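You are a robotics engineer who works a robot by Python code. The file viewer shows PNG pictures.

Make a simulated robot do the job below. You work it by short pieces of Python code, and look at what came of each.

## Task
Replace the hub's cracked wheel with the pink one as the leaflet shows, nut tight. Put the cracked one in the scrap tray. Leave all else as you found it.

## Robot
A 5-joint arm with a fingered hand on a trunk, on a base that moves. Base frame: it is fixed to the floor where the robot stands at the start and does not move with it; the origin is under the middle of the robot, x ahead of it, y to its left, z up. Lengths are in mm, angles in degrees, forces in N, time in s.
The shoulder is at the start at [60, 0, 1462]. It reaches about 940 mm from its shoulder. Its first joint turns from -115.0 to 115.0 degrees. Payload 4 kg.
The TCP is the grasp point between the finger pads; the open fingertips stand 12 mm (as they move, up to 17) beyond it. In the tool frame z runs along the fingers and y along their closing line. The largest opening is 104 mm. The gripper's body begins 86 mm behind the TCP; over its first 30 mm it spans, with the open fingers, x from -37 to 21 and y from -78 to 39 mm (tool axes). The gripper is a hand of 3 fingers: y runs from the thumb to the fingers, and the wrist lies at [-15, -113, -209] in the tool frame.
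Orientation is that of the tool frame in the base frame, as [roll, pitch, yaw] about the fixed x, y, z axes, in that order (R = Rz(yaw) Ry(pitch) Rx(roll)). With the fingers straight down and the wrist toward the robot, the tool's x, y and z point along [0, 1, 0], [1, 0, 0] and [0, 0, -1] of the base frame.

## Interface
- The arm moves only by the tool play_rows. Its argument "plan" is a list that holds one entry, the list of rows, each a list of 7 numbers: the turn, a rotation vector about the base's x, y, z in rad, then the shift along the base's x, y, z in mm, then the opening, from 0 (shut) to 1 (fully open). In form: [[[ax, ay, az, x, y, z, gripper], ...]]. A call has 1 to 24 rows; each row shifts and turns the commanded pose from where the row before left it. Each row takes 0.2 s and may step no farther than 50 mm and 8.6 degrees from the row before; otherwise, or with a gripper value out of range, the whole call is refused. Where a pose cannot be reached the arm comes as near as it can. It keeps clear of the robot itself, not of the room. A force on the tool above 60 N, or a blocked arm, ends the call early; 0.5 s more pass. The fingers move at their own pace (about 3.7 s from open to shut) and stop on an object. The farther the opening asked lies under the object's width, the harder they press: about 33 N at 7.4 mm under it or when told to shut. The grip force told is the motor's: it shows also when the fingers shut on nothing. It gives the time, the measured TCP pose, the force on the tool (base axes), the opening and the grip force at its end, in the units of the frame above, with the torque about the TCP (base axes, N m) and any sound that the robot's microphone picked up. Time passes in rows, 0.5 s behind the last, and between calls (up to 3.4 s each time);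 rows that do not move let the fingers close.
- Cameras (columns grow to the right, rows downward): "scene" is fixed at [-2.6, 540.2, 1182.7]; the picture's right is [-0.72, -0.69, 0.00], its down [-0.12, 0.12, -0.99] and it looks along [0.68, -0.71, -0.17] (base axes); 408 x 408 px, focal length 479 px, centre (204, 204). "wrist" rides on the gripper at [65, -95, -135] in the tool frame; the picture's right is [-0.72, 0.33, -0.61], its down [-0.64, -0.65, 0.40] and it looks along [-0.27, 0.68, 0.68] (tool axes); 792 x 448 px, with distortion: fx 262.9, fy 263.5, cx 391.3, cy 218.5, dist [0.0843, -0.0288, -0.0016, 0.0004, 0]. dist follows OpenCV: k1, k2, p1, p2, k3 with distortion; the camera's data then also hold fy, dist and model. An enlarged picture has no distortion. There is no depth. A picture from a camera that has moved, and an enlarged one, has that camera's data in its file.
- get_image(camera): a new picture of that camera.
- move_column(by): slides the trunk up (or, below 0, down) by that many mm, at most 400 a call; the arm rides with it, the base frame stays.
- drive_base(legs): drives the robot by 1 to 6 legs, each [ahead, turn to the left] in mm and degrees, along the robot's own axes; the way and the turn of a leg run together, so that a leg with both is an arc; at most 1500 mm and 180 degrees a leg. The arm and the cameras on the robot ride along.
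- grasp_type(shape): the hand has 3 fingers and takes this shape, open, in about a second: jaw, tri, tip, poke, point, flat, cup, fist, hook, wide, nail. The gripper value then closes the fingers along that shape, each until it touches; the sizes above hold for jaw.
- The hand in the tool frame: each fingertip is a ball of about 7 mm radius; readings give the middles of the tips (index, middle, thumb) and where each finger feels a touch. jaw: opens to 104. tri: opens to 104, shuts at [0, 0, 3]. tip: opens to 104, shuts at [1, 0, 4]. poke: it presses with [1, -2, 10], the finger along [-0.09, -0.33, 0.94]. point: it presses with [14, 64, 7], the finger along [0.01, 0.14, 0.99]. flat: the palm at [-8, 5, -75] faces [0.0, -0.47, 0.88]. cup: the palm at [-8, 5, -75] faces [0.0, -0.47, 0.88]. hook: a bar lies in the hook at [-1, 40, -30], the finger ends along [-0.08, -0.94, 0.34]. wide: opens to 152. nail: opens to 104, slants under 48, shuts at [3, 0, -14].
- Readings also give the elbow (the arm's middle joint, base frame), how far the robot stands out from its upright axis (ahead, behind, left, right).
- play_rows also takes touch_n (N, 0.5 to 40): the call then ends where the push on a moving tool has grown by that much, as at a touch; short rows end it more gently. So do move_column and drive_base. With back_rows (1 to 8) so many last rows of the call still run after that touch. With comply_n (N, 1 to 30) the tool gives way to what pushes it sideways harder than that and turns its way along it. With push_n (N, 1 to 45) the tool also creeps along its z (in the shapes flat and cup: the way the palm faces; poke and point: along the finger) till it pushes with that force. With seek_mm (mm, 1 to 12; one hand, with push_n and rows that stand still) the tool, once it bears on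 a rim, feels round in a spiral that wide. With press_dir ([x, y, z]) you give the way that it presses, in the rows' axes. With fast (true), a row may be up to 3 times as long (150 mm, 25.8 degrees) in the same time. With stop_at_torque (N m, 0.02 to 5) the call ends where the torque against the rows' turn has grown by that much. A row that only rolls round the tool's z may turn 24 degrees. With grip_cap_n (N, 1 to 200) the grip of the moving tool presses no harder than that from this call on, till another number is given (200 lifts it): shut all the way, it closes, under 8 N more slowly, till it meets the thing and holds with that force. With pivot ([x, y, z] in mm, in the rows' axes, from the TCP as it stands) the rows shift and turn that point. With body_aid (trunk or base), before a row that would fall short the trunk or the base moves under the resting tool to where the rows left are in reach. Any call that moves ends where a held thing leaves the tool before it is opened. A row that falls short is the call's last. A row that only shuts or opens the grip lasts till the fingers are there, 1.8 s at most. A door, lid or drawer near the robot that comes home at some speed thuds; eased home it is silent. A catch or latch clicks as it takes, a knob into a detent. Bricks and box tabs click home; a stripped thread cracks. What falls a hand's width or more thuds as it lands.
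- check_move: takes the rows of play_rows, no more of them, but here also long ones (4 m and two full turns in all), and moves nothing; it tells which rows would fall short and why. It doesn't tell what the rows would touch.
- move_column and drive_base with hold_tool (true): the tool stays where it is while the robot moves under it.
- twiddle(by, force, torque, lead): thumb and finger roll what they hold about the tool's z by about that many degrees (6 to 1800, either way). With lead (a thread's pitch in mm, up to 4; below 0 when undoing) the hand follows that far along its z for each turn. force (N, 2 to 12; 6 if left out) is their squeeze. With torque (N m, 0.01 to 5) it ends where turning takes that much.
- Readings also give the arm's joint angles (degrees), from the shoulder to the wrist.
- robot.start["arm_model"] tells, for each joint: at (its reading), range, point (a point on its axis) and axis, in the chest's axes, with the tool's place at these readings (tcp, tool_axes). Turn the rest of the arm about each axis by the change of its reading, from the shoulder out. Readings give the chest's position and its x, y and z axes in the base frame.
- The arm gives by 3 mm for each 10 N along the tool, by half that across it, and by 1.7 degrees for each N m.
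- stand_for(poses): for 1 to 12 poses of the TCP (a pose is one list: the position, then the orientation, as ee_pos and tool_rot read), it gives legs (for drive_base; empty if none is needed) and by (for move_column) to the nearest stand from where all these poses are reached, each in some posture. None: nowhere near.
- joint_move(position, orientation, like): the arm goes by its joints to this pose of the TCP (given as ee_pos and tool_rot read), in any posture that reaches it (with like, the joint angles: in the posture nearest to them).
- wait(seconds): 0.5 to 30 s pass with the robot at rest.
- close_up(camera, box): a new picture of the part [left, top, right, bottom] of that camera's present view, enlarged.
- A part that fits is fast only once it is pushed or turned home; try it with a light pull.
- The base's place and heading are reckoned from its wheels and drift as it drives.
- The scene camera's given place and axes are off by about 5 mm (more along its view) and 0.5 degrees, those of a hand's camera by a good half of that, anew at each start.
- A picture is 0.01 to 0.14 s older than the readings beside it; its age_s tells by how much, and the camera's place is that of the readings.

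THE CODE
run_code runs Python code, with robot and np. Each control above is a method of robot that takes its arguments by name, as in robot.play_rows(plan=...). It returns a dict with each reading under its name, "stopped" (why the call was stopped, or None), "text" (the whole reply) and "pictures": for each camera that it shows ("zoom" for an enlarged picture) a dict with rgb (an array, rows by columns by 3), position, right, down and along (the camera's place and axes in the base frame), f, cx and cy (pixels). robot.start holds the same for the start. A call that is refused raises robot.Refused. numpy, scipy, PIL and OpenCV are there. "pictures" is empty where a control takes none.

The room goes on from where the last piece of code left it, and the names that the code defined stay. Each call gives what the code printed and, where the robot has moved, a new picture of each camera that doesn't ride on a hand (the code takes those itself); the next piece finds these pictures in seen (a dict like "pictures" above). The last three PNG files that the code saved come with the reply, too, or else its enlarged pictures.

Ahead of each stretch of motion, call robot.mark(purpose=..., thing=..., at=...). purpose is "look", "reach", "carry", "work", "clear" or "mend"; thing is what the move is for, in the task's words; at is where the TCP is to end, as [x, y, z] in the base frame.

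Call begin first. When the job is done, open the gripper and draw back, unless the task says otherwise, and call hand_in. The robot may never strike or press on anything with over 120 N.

Request:
begin()

```text
The code runs in /workdir/runs/start0.
time: 0.0
ee_pos: [310.2, -140.5, 1021.2]
tool_rot: [152.2, -2.5, 56.3]
ft_force: [-1.4, -0.4, 0.5]
ft_torque: [-0.02, -0.01, 0.02]
opening: 103.6
finger_force: 0.1
shape: jaw
fingertips: [[6.3, 57.6, 2.1], [-10.3, 59.1, 4.1], [-0.1, -58.7, 2.2]]
joint angles: [32.6, 93.0, 0.0, 137.4, 0.0, -115.2, 2.8]
elbow: [345.4, -180.8, 1406.0]
trunk travel left (down, up): [-975.0, 15.0]
robot x, y, heading: [-2.0, -1.8, 0.2]
stands out: [428.0, 286.0, 326.0, 326.0]
chest position: [-0.4, 0.6, 1463.5]
chest axes: [[1.0, 0.0, 0.0], [0.0, 1.0, 0.0], [0.0, 0.0, 1.0]]
at 0 s; pictures: scene
```

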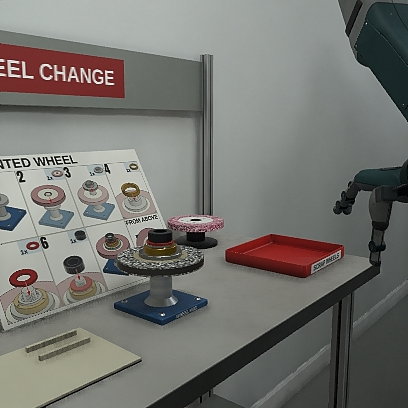

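```python
from PIL import Image
print(robot.start.keys())
print(robot.start['arm_model'])
def save(p,name,scale=1):
    im=Image.fromarray(p['rgb'].astype(np.uint8))
    if scale!=1: im=im.resize((int(im.width*scale),int(im.height*scale)),Image.LANCZOS)
    im.save(name)
r=robot.close_up(camera='scene',box=[0,140,180,320]); z=r['pictures']['zoom']; print(z['rgb'].shape, r['text'])
save(z,'a.png')
r=robot.close_up(camera='scene',box=[105,200,235,330]); z=r['pictures']['zoom']
save(z,'b.png')
r=robot.get_image(camera='wrist'); w=r['pictures']['wrist']; save(w,'c.png'); print({k:v for k,v in w.items() if k!='rgb'})
```

```text
dict_keys(['stopped', 'text', 'time', 'ee_pos', 'tool_rot', 'ft_force', 'ft_torque', 'opening', 'finger_force', 'shape', 'fingertips', 'joint angles', 'elbow', 'trunk travel left (down, up)', 'robot x, y, heading', 'stands out', 'chest position', 'chest axes', 'pictures', 'arm_model'])
{'at': [32.56, 92.96, 0.0, 137.42, 0.0, -115.17, 2.76], 'range': [[-112.0, 112.0], [-18.0, 155.0], [0.0, 0.0], [2.0, 147.0], [0.0, 0.0], [-115.0, 115.0], [-172.0, 172.0]], 'point': [[60.0, 0.0, -99.9], [60.0, 0.0, 0.1], [145.7, -54.7, -5.2], [344.0, -181.4, -54.8], [290.4, -147.2, -155.9], [133.9, -47.2, -309.7], [187.2, -81.3, -339.5]], 'axis': [[0.0, 0.0, -1.0], [0.5382, 0.8428, 0.0], [0.0, 0.0, 0.0], [0.5382, 0.8428, 0.0], [0.0, 0.0, 0.0], [0.5382, 0.8428, 0.0], [0.7625, -0.4869, -0.4259]], 'slides': [False, False, False, False, False, False, False], 'tcp': [310.0, -139.8, -441.2], 'tool_axes': [[0.5548, 0.8308, 0.0435], [0.7246, -0.5083, 0.4654], [0.4088, -0.2267, -0.884]]}
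(408, 408, 3) 2.27 times; it has an f, cx and cy of its own
{'position': array([ 221.3,   -6. , 1098.2]), 'right': array([-0.414 , -0.6252,  0.6617]), 'down': array([-0.6628, -0.2912, -0.6899]), 'along': array([ 0.624 , -0.7241, -0.2938]), 'f': 262.9, 'cx': 391.3, 'cy': 218.5, 'fy': 263.5, 'dist': array([ 0.0843, -0.0288, -0.0016,  0.0004,  0.    ]), 'model': 'radial', 'age_s': 0.114}
at 0 s; pictures: a.png, b.png, c.png
```

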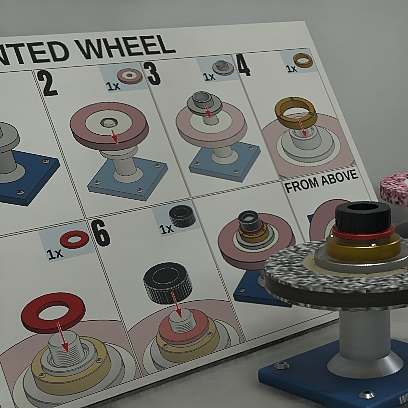

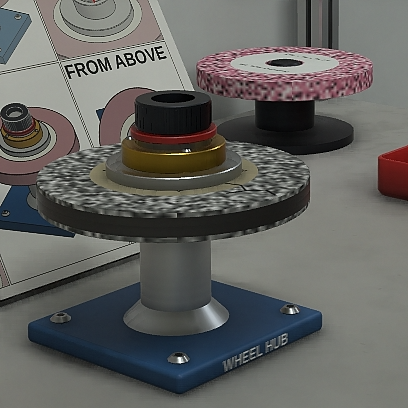

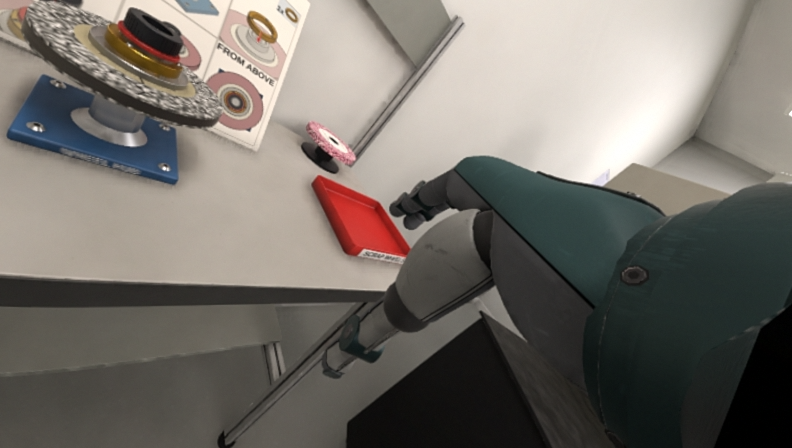

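```python
def zoom(cam,box,name=None,scale=2):
    r=robot.close_up(camera=cam,box=box); z=r['pictures']['zoom']
    if name: save(z,name,scale)
    return z
z1=zoom('scene',[0,145,90,235],'a.png')
z2=zoom('scene',[70,145,160,235],'b.png')
z3=zoom('scene',[0,225,110,335],'c.png')
print({k:v for k,v in z1.items() if k!='rgb'})
```

```text
{'position': array([  -2.6,  540.2, 1182.7]), 'right': array([-0.7249, -0.6888,  0.    ]), 'down': array([-0.1167,  0.1228, -0.9856]), 'along': array([ 0.6789, -0.7145, -0.1694]), 'f': 2173.2, 'cx': 924.8, 'cy': 267.5, 'age_s': 0.125}
at 0 s; pictures: a.png, b.png, c.png
```

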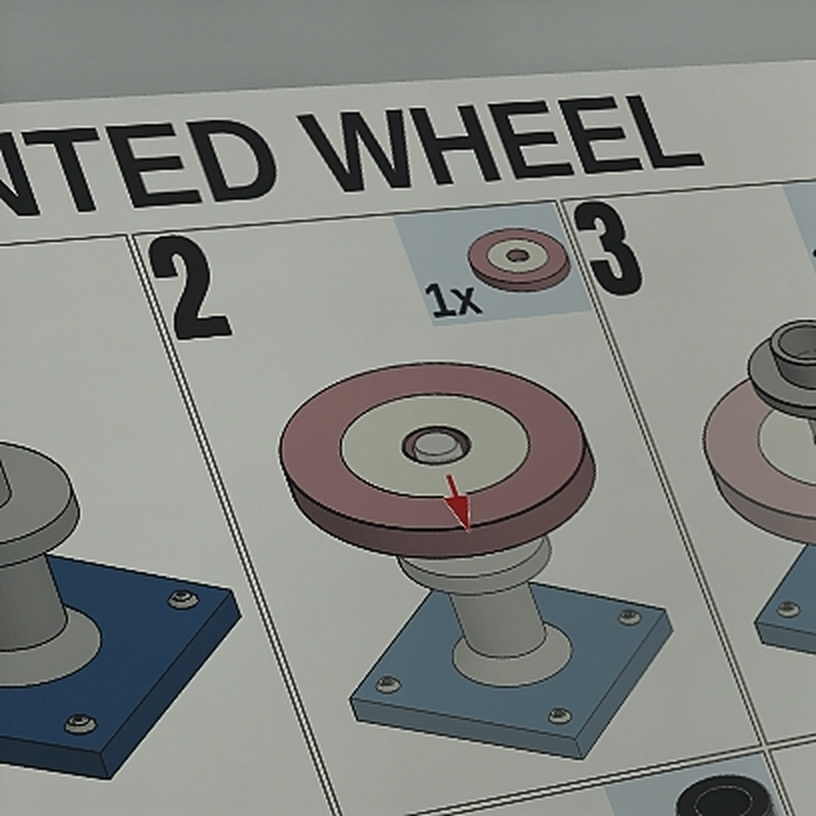

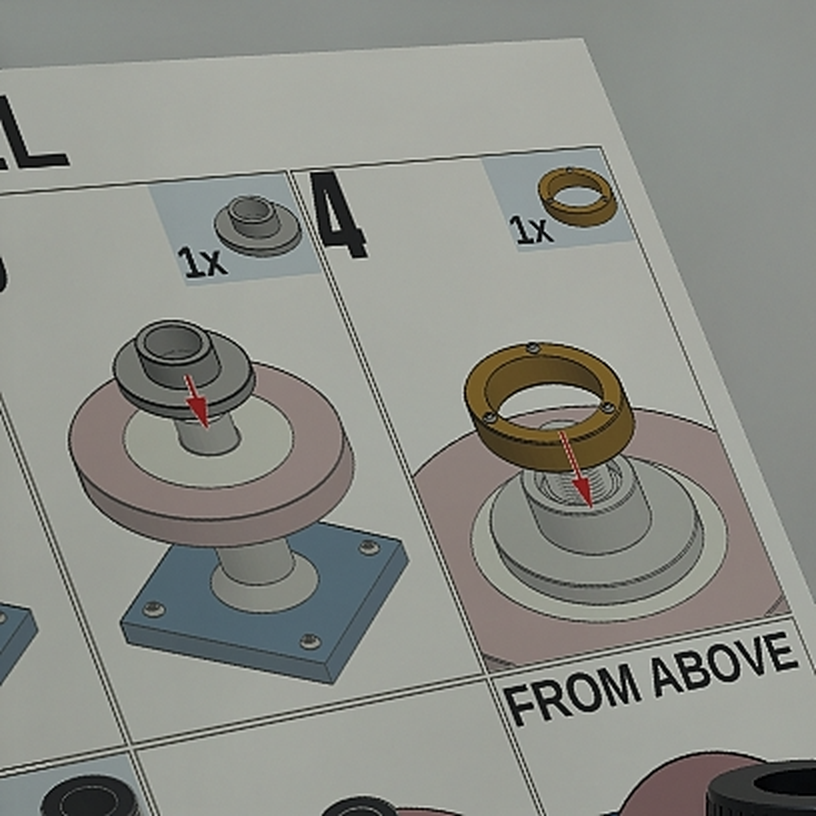

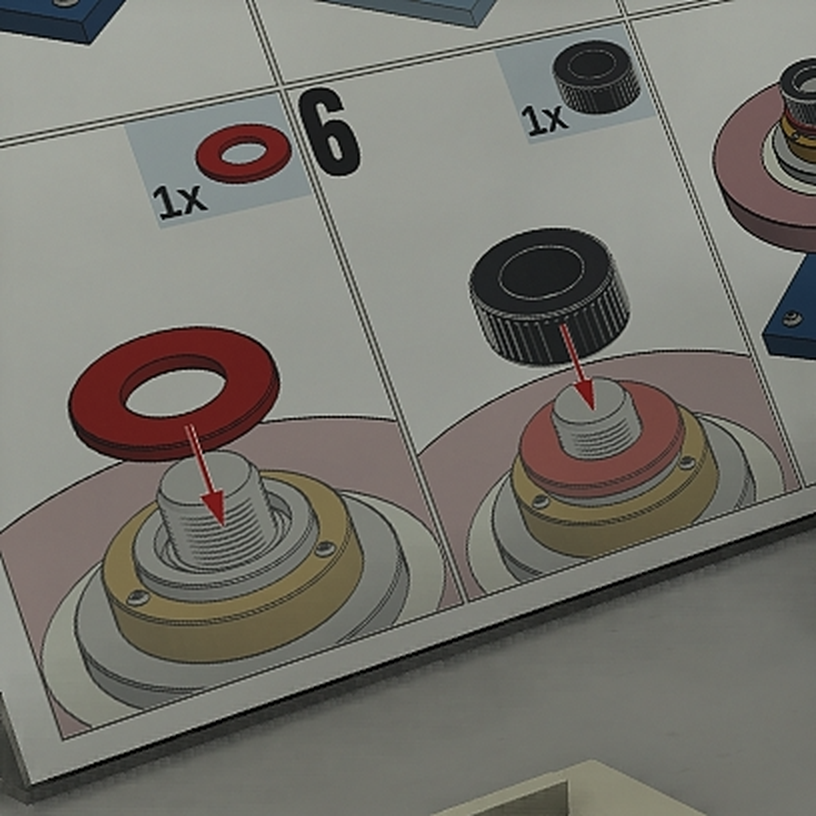

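```python
zh=zoom('scene',[112,205,212,305],'a.png')
zp=zoom('scene',[160,195,230,265],'b.png')
zr=zoom('scene',[0,280,150,408],'c.png')
```

```text
at 0 s; pictures: a.png, b.png, c.png
```

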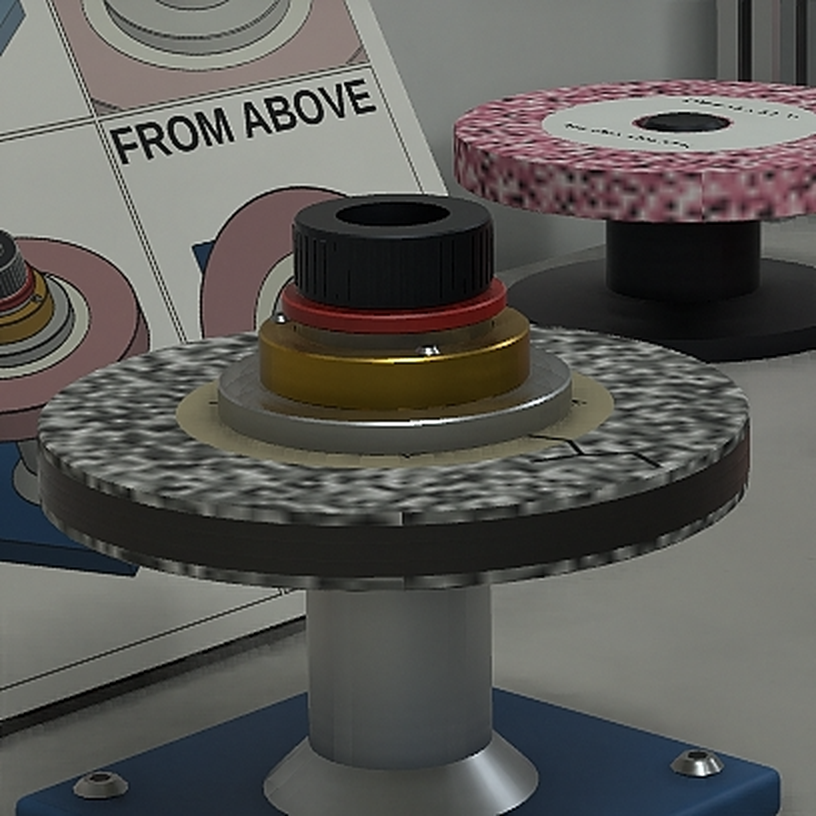

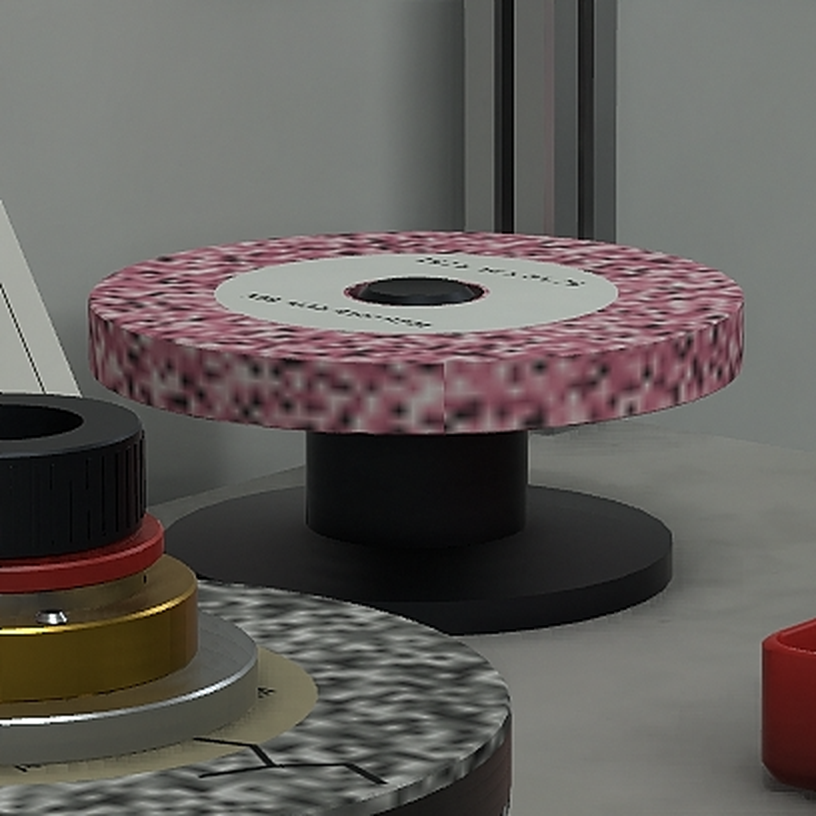

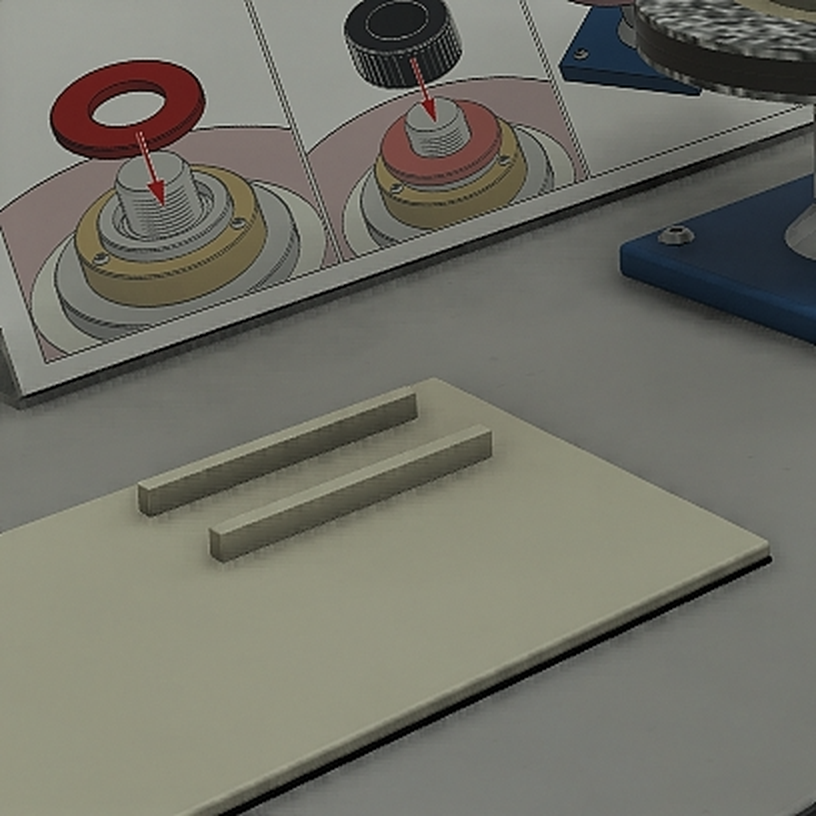

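```python
wh=zoom('wrist',[0,0,260,200],'a.png',1.5)
print(wh['rgb'].shape,{k:v for k,v in wh.items() if k!='rgb'})
wp=zoom('wrist',[270,100,430,280],'b.png',1.5)
print(wp['rgb'].shape,{k:v for k,v in wp.items() if k!='rgb'})
zt=zoom('scene',[215,200,385,320],'c.png')
print(zt['rgb'].shape,{k:v for k,v in zt.items() if k!='rgb'})
for z in (zh,zp,zr): print(z['rgb'].shape,z['f'],z['cx'],z['cy'])
```

```text
(447, 792, 3) {'position': array([ 221.3,   -6. , 1098.2]), 'right': array([-0.414 , -0.6252,  0.6617]), 'down': array([-0.6628, -0.2912, -0.6899]), 'along': array([ 0.624 , -0.7241, -0.2938]), 'f': 592.1, 'cx': 974.2, 'cy': 484.7, 'age_s': 0.114}
(447, 792, 3) {'position': array([ 221.3,   -6. , 1098.2]), 'right': array([-0.414 , -0.6252,  0.6617]), 'down': array([-0.6628, -0.2912, -0.6899]), 'along': array([ 0.624 , -0.7241, -0.2938]), 'f': 663.8, 'cx': 497.7, 'cy': 292.7, 'age_s': 0.114}
(408, 408, 3) {'position': array([  -2.6,  540.2, 1182.7]), 'right': array([-0.7249, -0.6888,  0.    ]), 'down': array([-0.1167,  0.1228, -0.9856]), 'along': array([ 0.6789, -0.7145, -0.1694]), 'f': 1150.5, 'cx': -26.4, 'cy': 69.6, 'age_s': 0.125}
(408, 408, 3) 1955.9 375.4 -4.1
(408, 408, 3) 2794.1 256.5 52.5
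(408, 408, 3) 1303.9 554.9 -146.9
at 0 s; pictures: a.png, b.png, c.png
```

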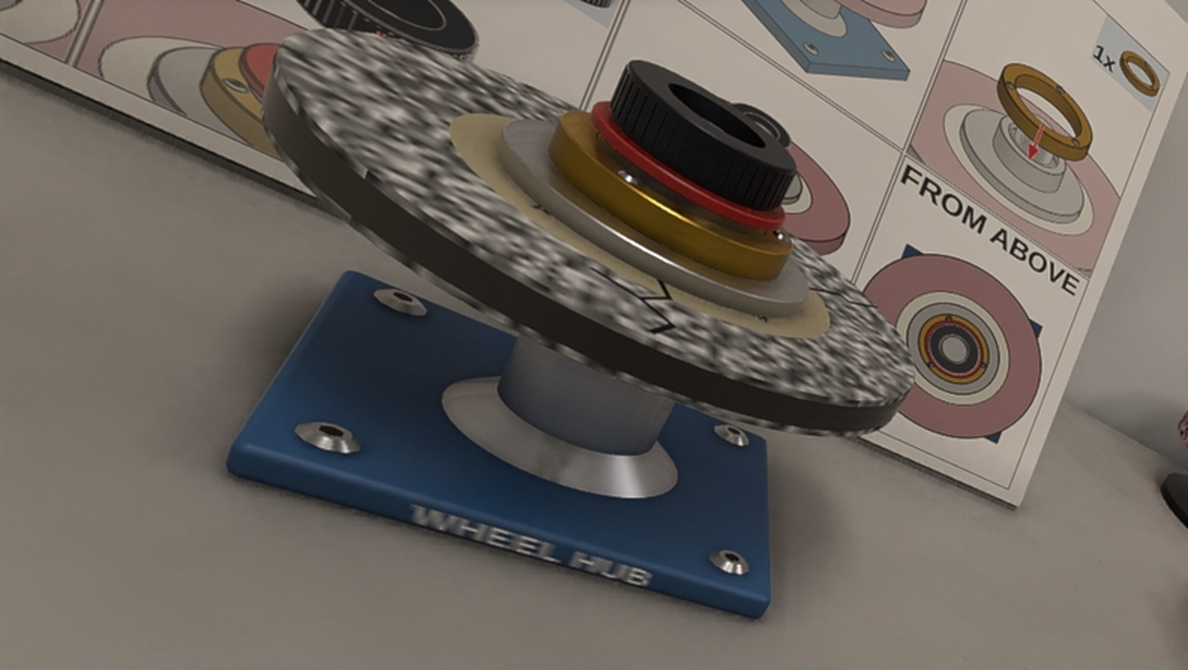

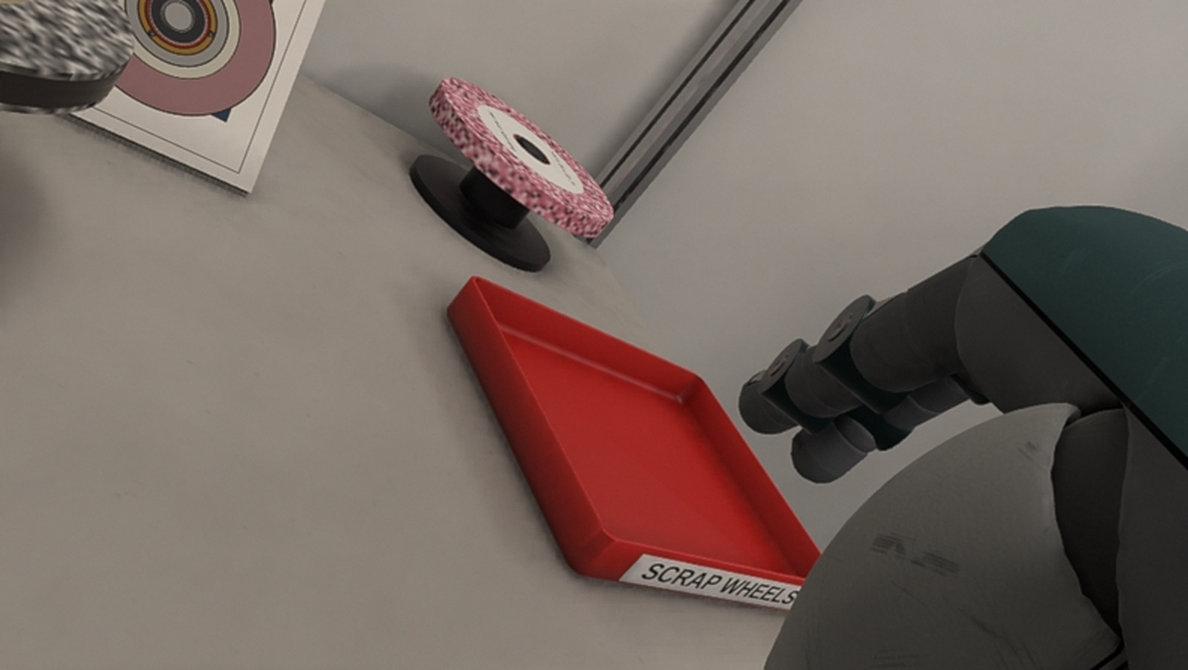

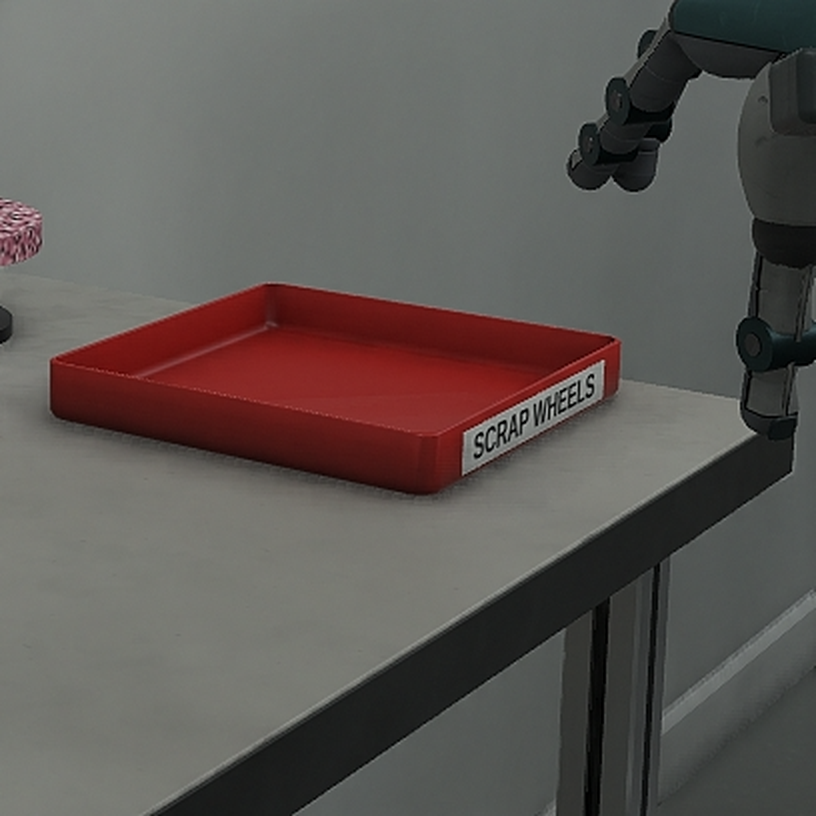

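```python
import cv2
from scipy.spatial.transform import Rotation as Rot
np.set_printoptions(precision=2,suppress=True,linewidth=150)
def ray(p,u,v,s=1):
    u=u/s; v=v/s
    if 'dist' in p and p['dist'] is not None:
        K=np.array([[p['f'],0,p['cx']],[0,p.get('fy',p['f']),p['cy']],[0,0,1]])
        x,y=cv2.undistortPoints(np.array([[[u,v]]],float),K,np.array(p['dist']))[0,0]
    else:
        x=(u-p['cx'])/p['f']; y=(v-p['cy'])/p['f']
    d=np.array(p['right'])*x+np.array(p['down'])*y+np.array(p['along'])
    return np.array(p['position'],float),d/np.linalg.norm(d)
def tri(*rays):
    A=np.zeros((3,3));b=np.zeros(3)
    for o,d in rays:
        M=np.eye(3)-np.outer(d,d);A+=M;b+=M@o
    P=np.linalg.solve(A,b)
    return P,[round(float(np.linalg.norm(np.cross(P-o,d))),1) for o,d in rays]
def onz(r,z):
    o,d=r; return o+d*(z-o[2])/d[2]
def proj(p,P,s=1):
    P=np.atleast_2d(P)-np.array(p['position'])
    X=np.stack([P@np.array(p['right']),P@np.array(p['down']),P@np.array(p['along'])],1)
    if 'dist' in p and p['dist'] is not None:
        K=np.array([[p['f'],0,p['cx']],[0,p.get('fy',p['f']),p['cy']],[0,0,1]])
        uv=cv2.projectPoints(X,np.zeros(3),np.zeros(3),K,np.array(p['dist']))[0][:,0]
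    else:
        uv=X[:,:2]/X[:,2:]*p['f']+[p['cx'],p['cy']]
    return uv*s
print('nut top',tri(ray(zh,393,213,2),ray(wh,716,113,1.5)))
print('bolt front-right(-y)',tri(ray(zh,697,756,2),ray(wh,731,556,1.5)))
print('bolt back-left(+y)',tri(ray(zh,100,778,2),ray(wh,402,297,1.5)))
print('pink top',tri(ray(zp,417,290,2),ray(wp,531,149,1.5)))
print('tray corner near-left top',tri(ray(zt,428,435,2),ray(wp,608,537,1.5)))
print('tray corner far-left top',tri(ray(zt,52,360,2),ray(wp,474,277,1.5)))
print('tray corner far-right top',tri(ray(zt,270,284,2),ray(wp,700,377,1.5)))
print('tray corner near-left bottom',tri(ray(zt,428,493,2),ray(wp,574,573,1.5)))
print('tray corner far-left bottom',tri(ray(zt,52,416,2),ray(wp,447,317,1.5)))
zb=zoom('scene',[105,235,215,345],'a.png')
```

```text
nut top (array([622.81,  -5.44, 992.89]), [0.8, 0.8])
bolt front-right(-y) (array([581.37, -56.78, 865.55]), [0.2, 0.2])
bolt back-left(+y) (array([666.54,  44.31, 866.12]), [0.3, 0.3])
pink top (array([ 914.44, -391.34,  915.48]), [2.2, 2.2])
tray corner near-left top (array([ 529.71, -337.46,  873.24]), [1.7, 1.7])
tray corner far-left top (array([ 736.8 , -314.58,  876.09]), [0.9, 0.9])
tray corner far-right top (array([ 772.01, -550.97,  869.85]), [1.6, 1.6])
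tray corner near-left bottom (array([ 526.82, -334.35,  847.57]), [1.5, 1.5])
tray corner far-left bottom (array([ 738.5 , -317.65,  844.33]), [0.6, 0.6])
at 0 s; pictures: a.png
```

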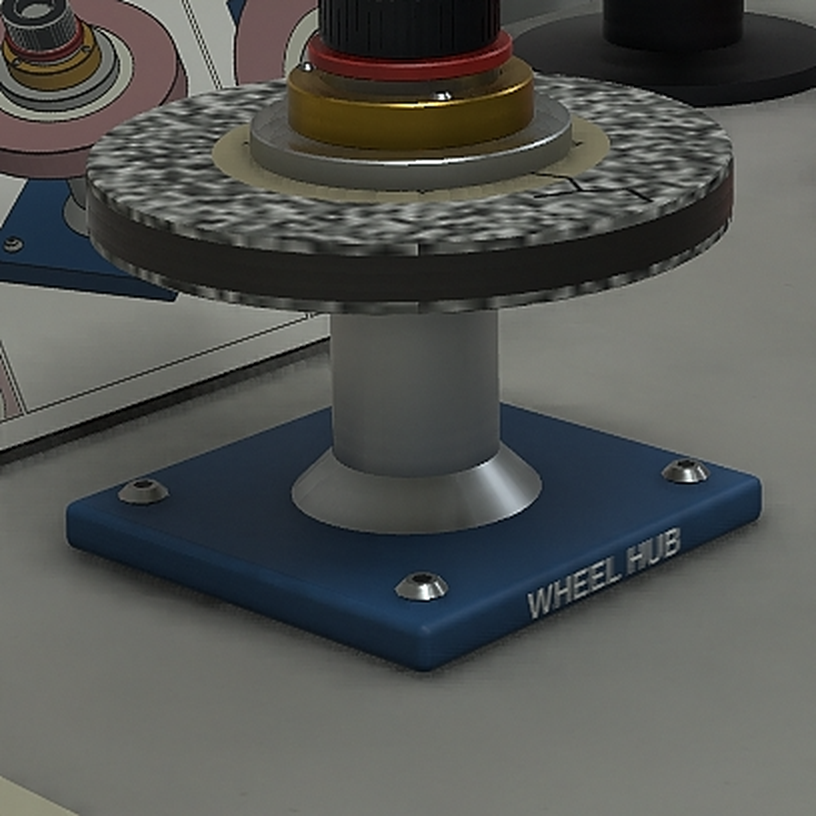

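```python
zl=zoom('scene',[176,205,216,235],'a.png')
zs=zoom('scene',[134,220,188,274],'b.png',2.5)
ws=zoom('wrist',[80,0,200,100],'c.png',1.5)
print(zl['f'],zs['f'],ws['f'])
```

```text
4889.7 3622.0 1243.1
at 0 s; pictures: a.png, b.png, c.png
```

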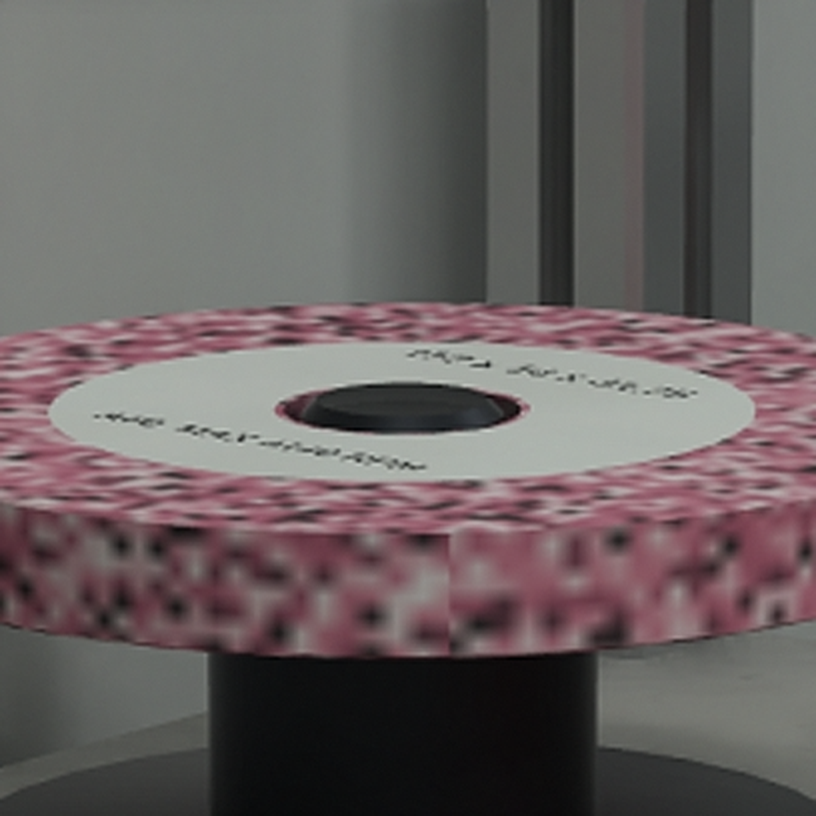

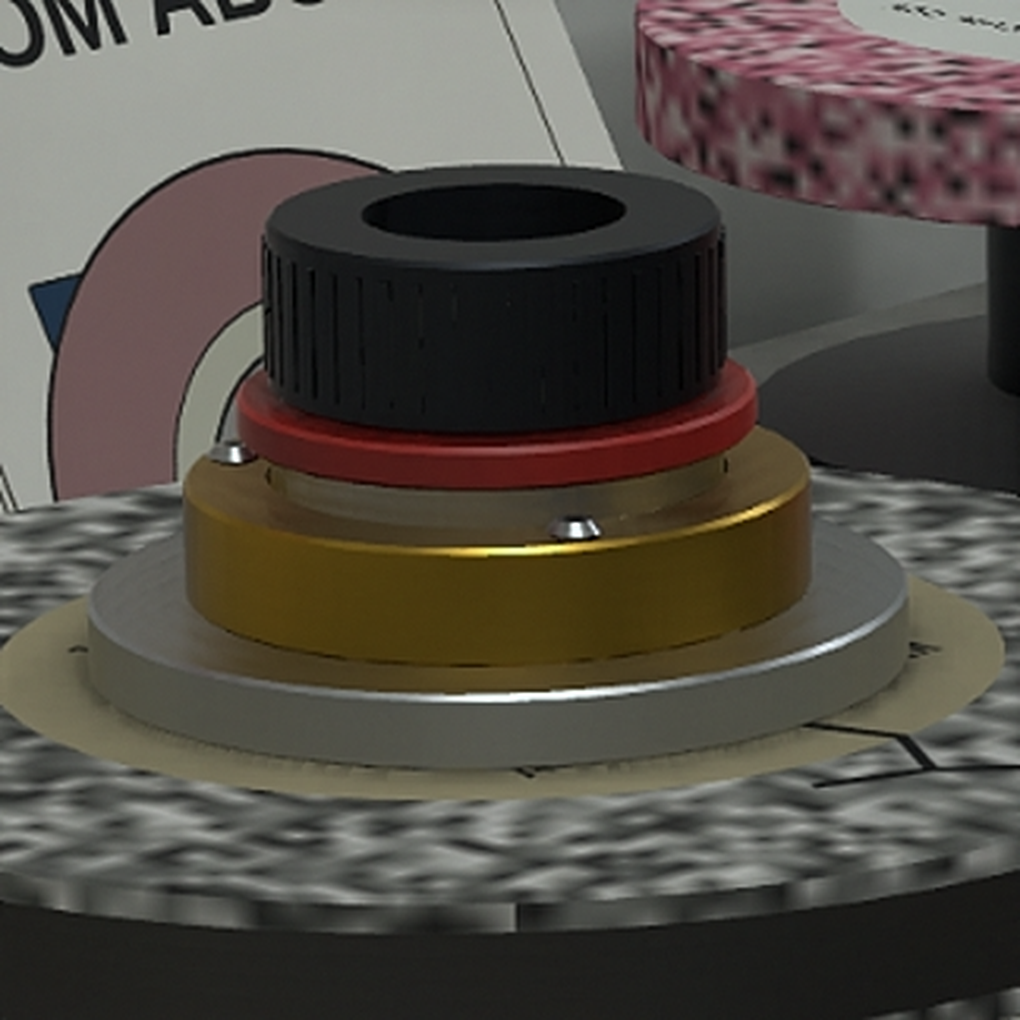

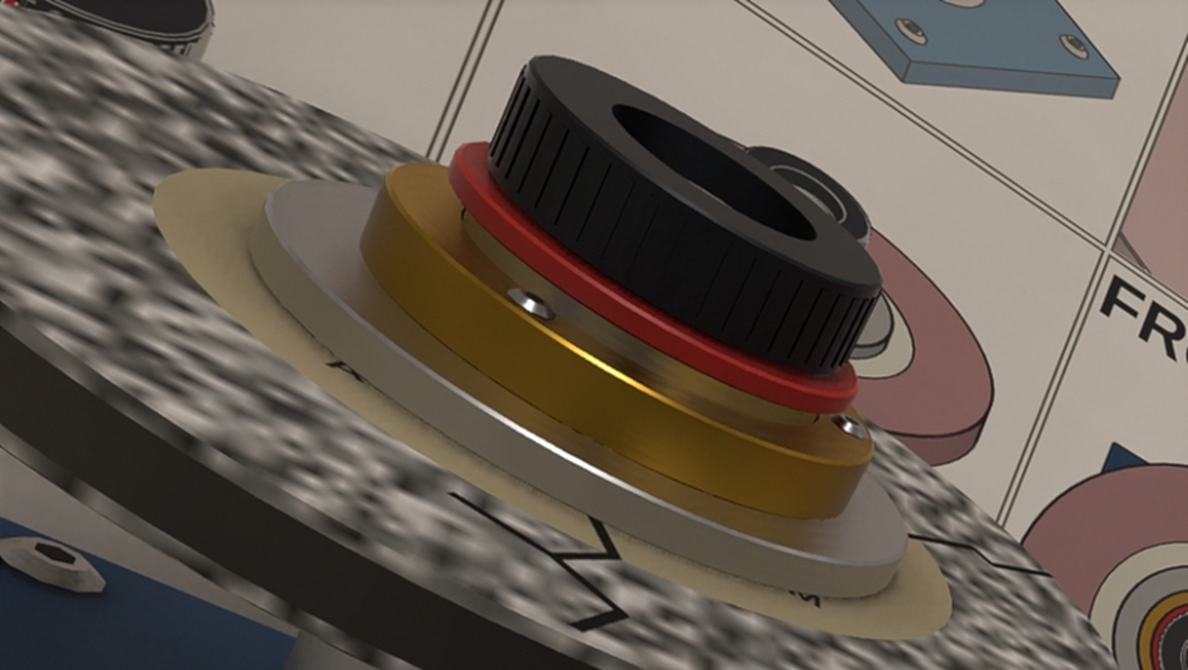

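```python
ZT=847
print('table edge scene',onz(ray(zt,150,812,2),ZT),onz(ray(zt,750,437,2),ZT), 'right edge',onz(ray(zt,625,380,2),ZT),onz(ray(zt,30,277,2),ZT))
print('table edge wrist',onz(ray(w,5,276),ZT),onz(ray(w,200,284),ZT),onz(ray(w,380,291),ZT))
print('mat',onz(ray(zr,770,541,2),ZT+4),onz(ray(zr,436,378,2),ZT+4),onz(ray(zr,195,812,2),ZT+4),onz(ray(zr,0,532,2),ZT+4))
print('rail1 bottom',onz(ray(zr,148,517,2),ZT+4),onz(ray(zr,417,417,2),ZT+4),onz(ray(zr,139,510,2),ZT+4))
print('rail2 bottom',onz(ray(zr,221,562,2),ZT+4),onz(ray(zr,492,455,2),ZT+4),onz(ray(zr,211,555,2),ZT+4))
print('leaflet bottom',onz(ray(zr,20,405,2),ZT),onz(ray(wp,248,195,1.5),ZT))
print('pink base front',onz(ray(zp,417,636,2),ZT))
print('hub base corners',onz(ray(zb,425,672,2),ZT),onz(ray(zb,762,515,2),ZT),onz(ray(zb,67,545,2),ZT),onz(ray(wh,228,470,1.5),ZT),onz(ray(wh,765,618,1.5),ZT))
wb=zoom('wrist',[150,250,650,448],'a.png',1.5)
am=robot.start['arm_model']
def fk(q):
    P=np.array(am['tcp'],float); Rm=np.array(am['tool_axes']).T
    for i in reversed(range(7)):
        a=np.array(am['axis'][i])
        if not a.any(): continue
        Ri=Rot.from_rotvec(a/np.linalg.norm(a)*np.radians(q[i]-am['at'][i])).as_matrix()
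        p=np.array(am['point'][i]); P=p+Ri@(P-p); Rm=Ri@Rm
    return P,Rm
R0=np.array(am['tool_axes']).T
print('roll axis in tool',R0.T@np.array(am['axis'][6]),'wrist',R0.T@(np.array(am['point'][5])-am['tcp']))
print(fk([0,90,0,90,0,-37,0]))
print(robot.stand_for(poses=[[620,-6,985,180,0,90]])['text'])
print(robot.stand_for(poses=[[900,-385,900,180,0,65]])['text'])
```

```text
table edge scene [423.56  -2.18 847.  ] [ 461.89 -521.22  847.  ] right edge [ 555.57 -573.96  847.  ] [ 946.53 -535.47  847.  ]
table edge wrist [417.09  10.32 847.  ] [ 426.49 -102.48  847.  ] [ 447.55 -388.    847.  ]
mat [500.86 139.73 851.  ] [652.6  144.56 851.  ] [496.48 302.55 851.  ] [652.14 276.72 851.  ]
rail1 bottom [631.73 245.83 851.  ] [633.23 163.07 851.  ] [637.25 245.62 851.  ]
rail2 bottom [594.83 244.44 851.  ] [596.51 161.83 851.  ] [600.15 244.41 851.  ]
leaflet bottom [733.5  235.29 847.  ] [ 768.71 -193.12  847.  ]
pink base front [ 865.53 -341.63  847.  ]
hub base corners [567.62  41.18 847.  ] [576.87 -79.73 847.  ] [687.26  52.22 847.  ] [566.17  50.62 847.  ] [576.76 -74.4  847.  ]
roll axis in tool [-0.   0.6  0.8] wrist [ -15.05 -113.47 -209.23]
(array([ 550.21,   15.03, -601.14]), array([[-0.,  1.,  0.],
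       [ 1.,  0., -0.],
       [-0.,  0., -1.]]))
legs: [[0.0, -15.0]]
by: 0.0
legs: [[0.0, -26.6], [335.4, 0.0], [0.0, 26.6]]
by: -100.0
at 0 s; pictures: scene, a.png
```

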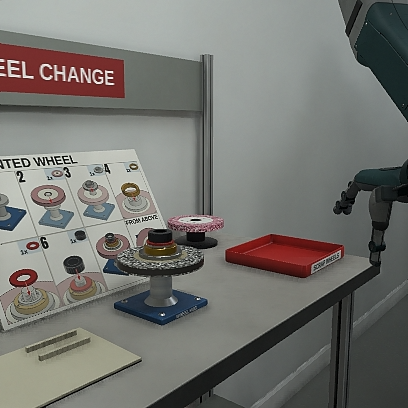

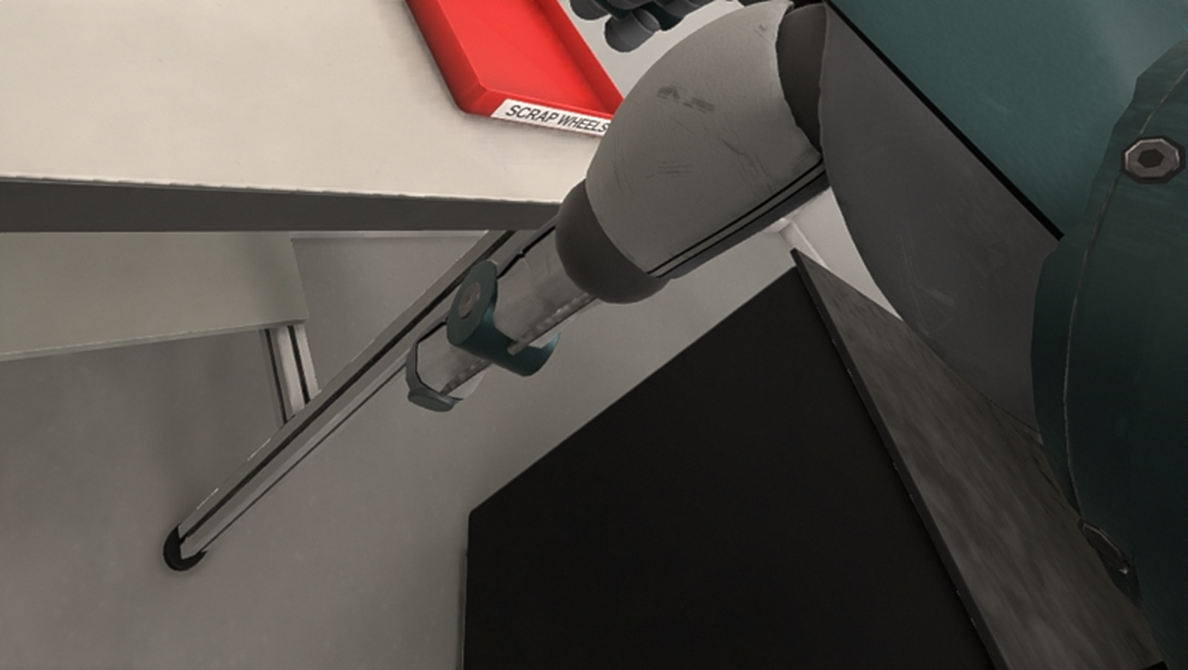

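```python
print('leg foot',onz(ray(wb,187,548,1.5),0))
print('cabinet corner',onz(ray(wb,470,512,1.5),0),onz(ray(wb,464,665,1.5),0))
o,d=ray(wb,795,252,1.5)
c=onz(ray(wb,470,512,1.5),0)
t=(c[1]-o[1])/d[1]; print('cab top',o+t*d)
# side bar joins leg
o,d=ray(wb,295,440,1.5); L=onz(ray(wb,187,548,1.5),0); t=(L[1]-o[1])/d[1]; B=o+t*d; print('bar',B)
for zz in (B[2]+20,B[2]+40):
    print('shelf edge',onz(ray(wb,303,316,1.5),zz),onz(ray(wb,0,354,1.5),zz))
# stack heights from the scene zoom
H=np.array([622.8,-5.4]); cam=np.array(zs['position']); dirn=(cam[:2]-H)/np.linalg.norm(cam[:2]-H)
def zfront(p,u,v,s,rad):
    o,d=ray(p,u,v,s); Q=H+dirn*rad
    t=((Q-o[:2])@dirn)/(d[:2]@dirn); return round((o+t*d)[2],1)
def dia(p,u1,u2,v,s,H=H):
    out=0
    for u in (u1,u2):
        o,d=ray(p,u,v,s); d2=d[:2]/np.linalg.norm(d[:2]); e=H-o[:2]; out+=abs(d2[0]*e[1]-d2[1]*e[0])
    return round(out,1)
print('dia nut',dia(zs,262,727,260,2.5),'washer',dia(zs,238,759,415,2.5),'ring',dia(zs,185,811,530,2.5),'flange',dia(zs,88,910,635,2.5),'wheel',dia(zh,39,750,450,2))
print('nut top',zfront(zs,497,262,2.5,21),'nut bot',zfront(zs,497,433,2.5,21.5),'washer top',zfront(zs,497,447,2.5,24),'washer bot',zfront(zs,497,489,2.5,24.3),'ring top',zfront(zs,497,547,2.5,28.8),'ring bot',zfront(zs,497,666,2.5,29.3),'fl top',zfront(zs,497,694,2.5,38),'fl bot',zfront(zs,497,769,2.5,38.5),'wheel top',zfront(zh,402,513,2,76.5),'wheel bot',zfront(zh,402,590,2,76.5))
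```

```text
leg foot [ 521.69 -527.55    0.  ]
cabinet corner [  457.04 -1017.1      0.  ] [ 267.36 -924.09    0.  ]
cab top [  469.03 -1017.1    793.17]
bar [ 529.23 -527.55  274.64]
shelf edge [ 679.55 -551.83  294.64] [ 650.44 -218.55  294.64]
shelf edge [ 668.14 -538.25  314.64] [ 639.76 -213.26  314.64]
dia nut 43.3 washer 48.7 ring 58.6 flange 77.1 wheel 154.2
nut top 992.0 nut bot 976.1 washer top 975.4 washer bot 971.6 ring top 967.3 ring bot 956.3 fl top 956.2 fl bot 949.3 wheel top 948.4 wheel bot 932.5
at 0 s; pictures: none, as the robot has not moved
```

```python
S=dict(robot.start)
def Rof(r): return Rot.from_euler('xyz',r['tool_rot'],degrees=True)
def Rdown(P,sh,pitch=0.0):
    d=np.array(P[:2])-np.array(sh[:2]); rr=np.linalg.norm(d)
    yaw=np.arctan2(d[1],d[0])-np.arcsin(15.03/rr)
    return Rot.from_euler('z',yaw)*Rot.from_euler('y',-np.radians(pitch))*Rot.from_matrix([[0,1,0],[1,0,0],[0,0,-1]])
def chk(P,R,r):
    rv=(R*Rof(r).inv()).as_rotvec(); d=np.array(P)-r['ee_pos']
    return robot.check_move(plan=[[[*map(float,rv),*map(float,d),1.0]]])['text']
for name,P,dz in [('hub hi',[623,-6,1050],0),('hub',[623,-6,985],0),('hub hi',[623,-6,1040],130),('hub lo',[623,-6,925],130),('mat',[545,190,865],130),('mat hi',[545,190,1020],130),('tray',[640,-450,850],130),('pink',[914,-391,893],130),('pink hi',[914,-391,1000],130)]:
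    Q=np.array(P)+[-220,0,dz]
    print(name,chk(Q,Rdown(Q,[60,0]),S))
```

```text
hub hi would fall short: row 1 (row 1: the arm can't take that pose from this posture; short by 146.0 mm and 36.0 degrees; another posture of the arm reaches the last pose; with body_aid the robot looks for a place from which the rows are in reach)
fingertips at the last pose, as now bent (base frame): [[461.0, -3.0, 1047.0], [461.0, -20.0, 1046.0], [344.0, -2.0, 1048.0]]
hub would fall short: row 1 (row 1: the arm can't take that pose from this posture; short by 147.0 mm and 36.0 degrees; another posture of the arm reaches the last pose; with body_aid the robot looks for a place from which the rows are in reach)
fingertips at the last pose, as now bent (base frame): [[461.0, -3.0, 982.0], [461.0, -20.0, 981.0], [344.0, -2.0, 983.0]]
hub hi would fall short: row 1 (row 1: the arm can't take that pose from this posture; short by 190.0 mm and 35.0 degrees; the last pose is in reach with the trunk moved by -650.0 mm; with body_aid the robot looks for a place from which the rows are in reach)
fingertips at the last pose, as now bent (base frame): [[461.0, -3.0, 1167.0], [461.0, -20.0, 1166.0], [344.0, -2.0, 1168.0]]
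hub lo would fall short: row 1 (row 1: the arm can't take that pose from this posture; short by 147.0 mm and 36.0 degrees; another posture of the arm reaches the last pose; with body_aid the robot looks for a place from which the rows are in reach)
fingertips at the last pose, as now bent (base frame): [[461.0, -3.0, 1052.0], [461.0, -20.0, 1051.0], [344.0, -2.0, 1053.0]]
mat would fall short: row 1 (row 1: joint 4 at its end (1 is at the shoulder); short by 285.0 mm and 61.0 degrees; another posture of the arm reaches the last pose; with body_aid the robot looks for a place from which the rows are in reach)
fingertips at the last pose, as now bent (base frame): [[370.0, 227.0, 992.0], [380.0, 214.0, 991.0], [275.0, 159.0, 993.0]]
mat hi would fall short: row 1 (row 1: joint 4 at its end (1 is at the shoulder); short by 308.0 mm and 62.0 degrees; the last pose is in reach with the trunk moved by -700.0 mm; with body_aid the robot looks for a place from which the rows are in reach)
fingertips at the last pose, as now bent (base frame): [[370.0, 227.0, 1147.0], [380.0, 214.0, 1146.0], [275.0, 159.0, 1148.0]]
tray would fall short: row 1 (row 1: the arm can't take that pose from this posture; short by 320.0 mm and 32.0 degrees; another posture of the arm reaches the last pose; with body_aid the robot looks for a place from which the rows are in reach)
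fingertips at the last pose, as now bent (base frame): [[460.0, -492.0, 977.0], [447.0, -503.0, 976.0], [384.0, -402.0, 978.0]]
pink every row is in reach
fingertips at the last pose, as now bent (base frame): [[746.0, -417.0, 1020.0], [737.0, -431.0, 1019.0], [644.0, -358.0, 1021.0]]
pink hi every row is in reach
fingertips at the last pose, as now bent (base frame): [[746.0, -417.0, 1127.0], [737.0, -431.0, 1126.0], [644.0, -358.0, 1128.0]]
at 0 s; pictures: scene
```

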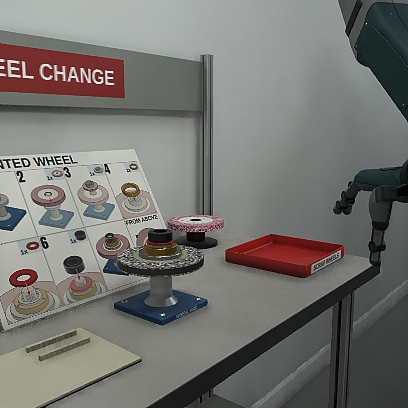

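```python
robot.mark(purpose='reach',thing='nut',at=[623,-6,990])
S=robot.drive_base(legs=[[200,-25]])
print(S['text'])
w1=robot.get_image(camera='wrist')['pictures']['wrist']; save(w1,'a.png',1.5)
```

```text
time: 1.8
ee_pos: [418.2, -299.5, 1021.7]
tool_rot: [152.1, -2.5, 31.6]
ft_force: [0.3, -0.4, 0.3]
ft_torque: [0.0, 0.0, -0.03]
opening: 103.8
finger_force: 0.1
shape: jaw
fingertips: [[6.3, 57.6, 2.1], [-10.3, 59.1, 4.1], [-0.1, -58.7, 2.2]]
joint angles: [32.6, 93.0, 0.0, 137.5, 0.0, -115.2, 2.7]
elbow: [432.9, -351.5, 1405.3]
trunk travel left (down, up): [-975.0, 15.0]
robot x, y, heading: [199.2, -44.3, -24.3]
stands out: [427.0, 286.0, 326.0, 326.0]
chest position: [195.0, -43.0, 1462.9]
chest axes: [[0.9084, -0.4182, 0.0009], [0.4182, 0.9084, -0.0002], [-0.0008, 0.0005, 1.0]]
at 2 s; pictures: scene, a.png
```

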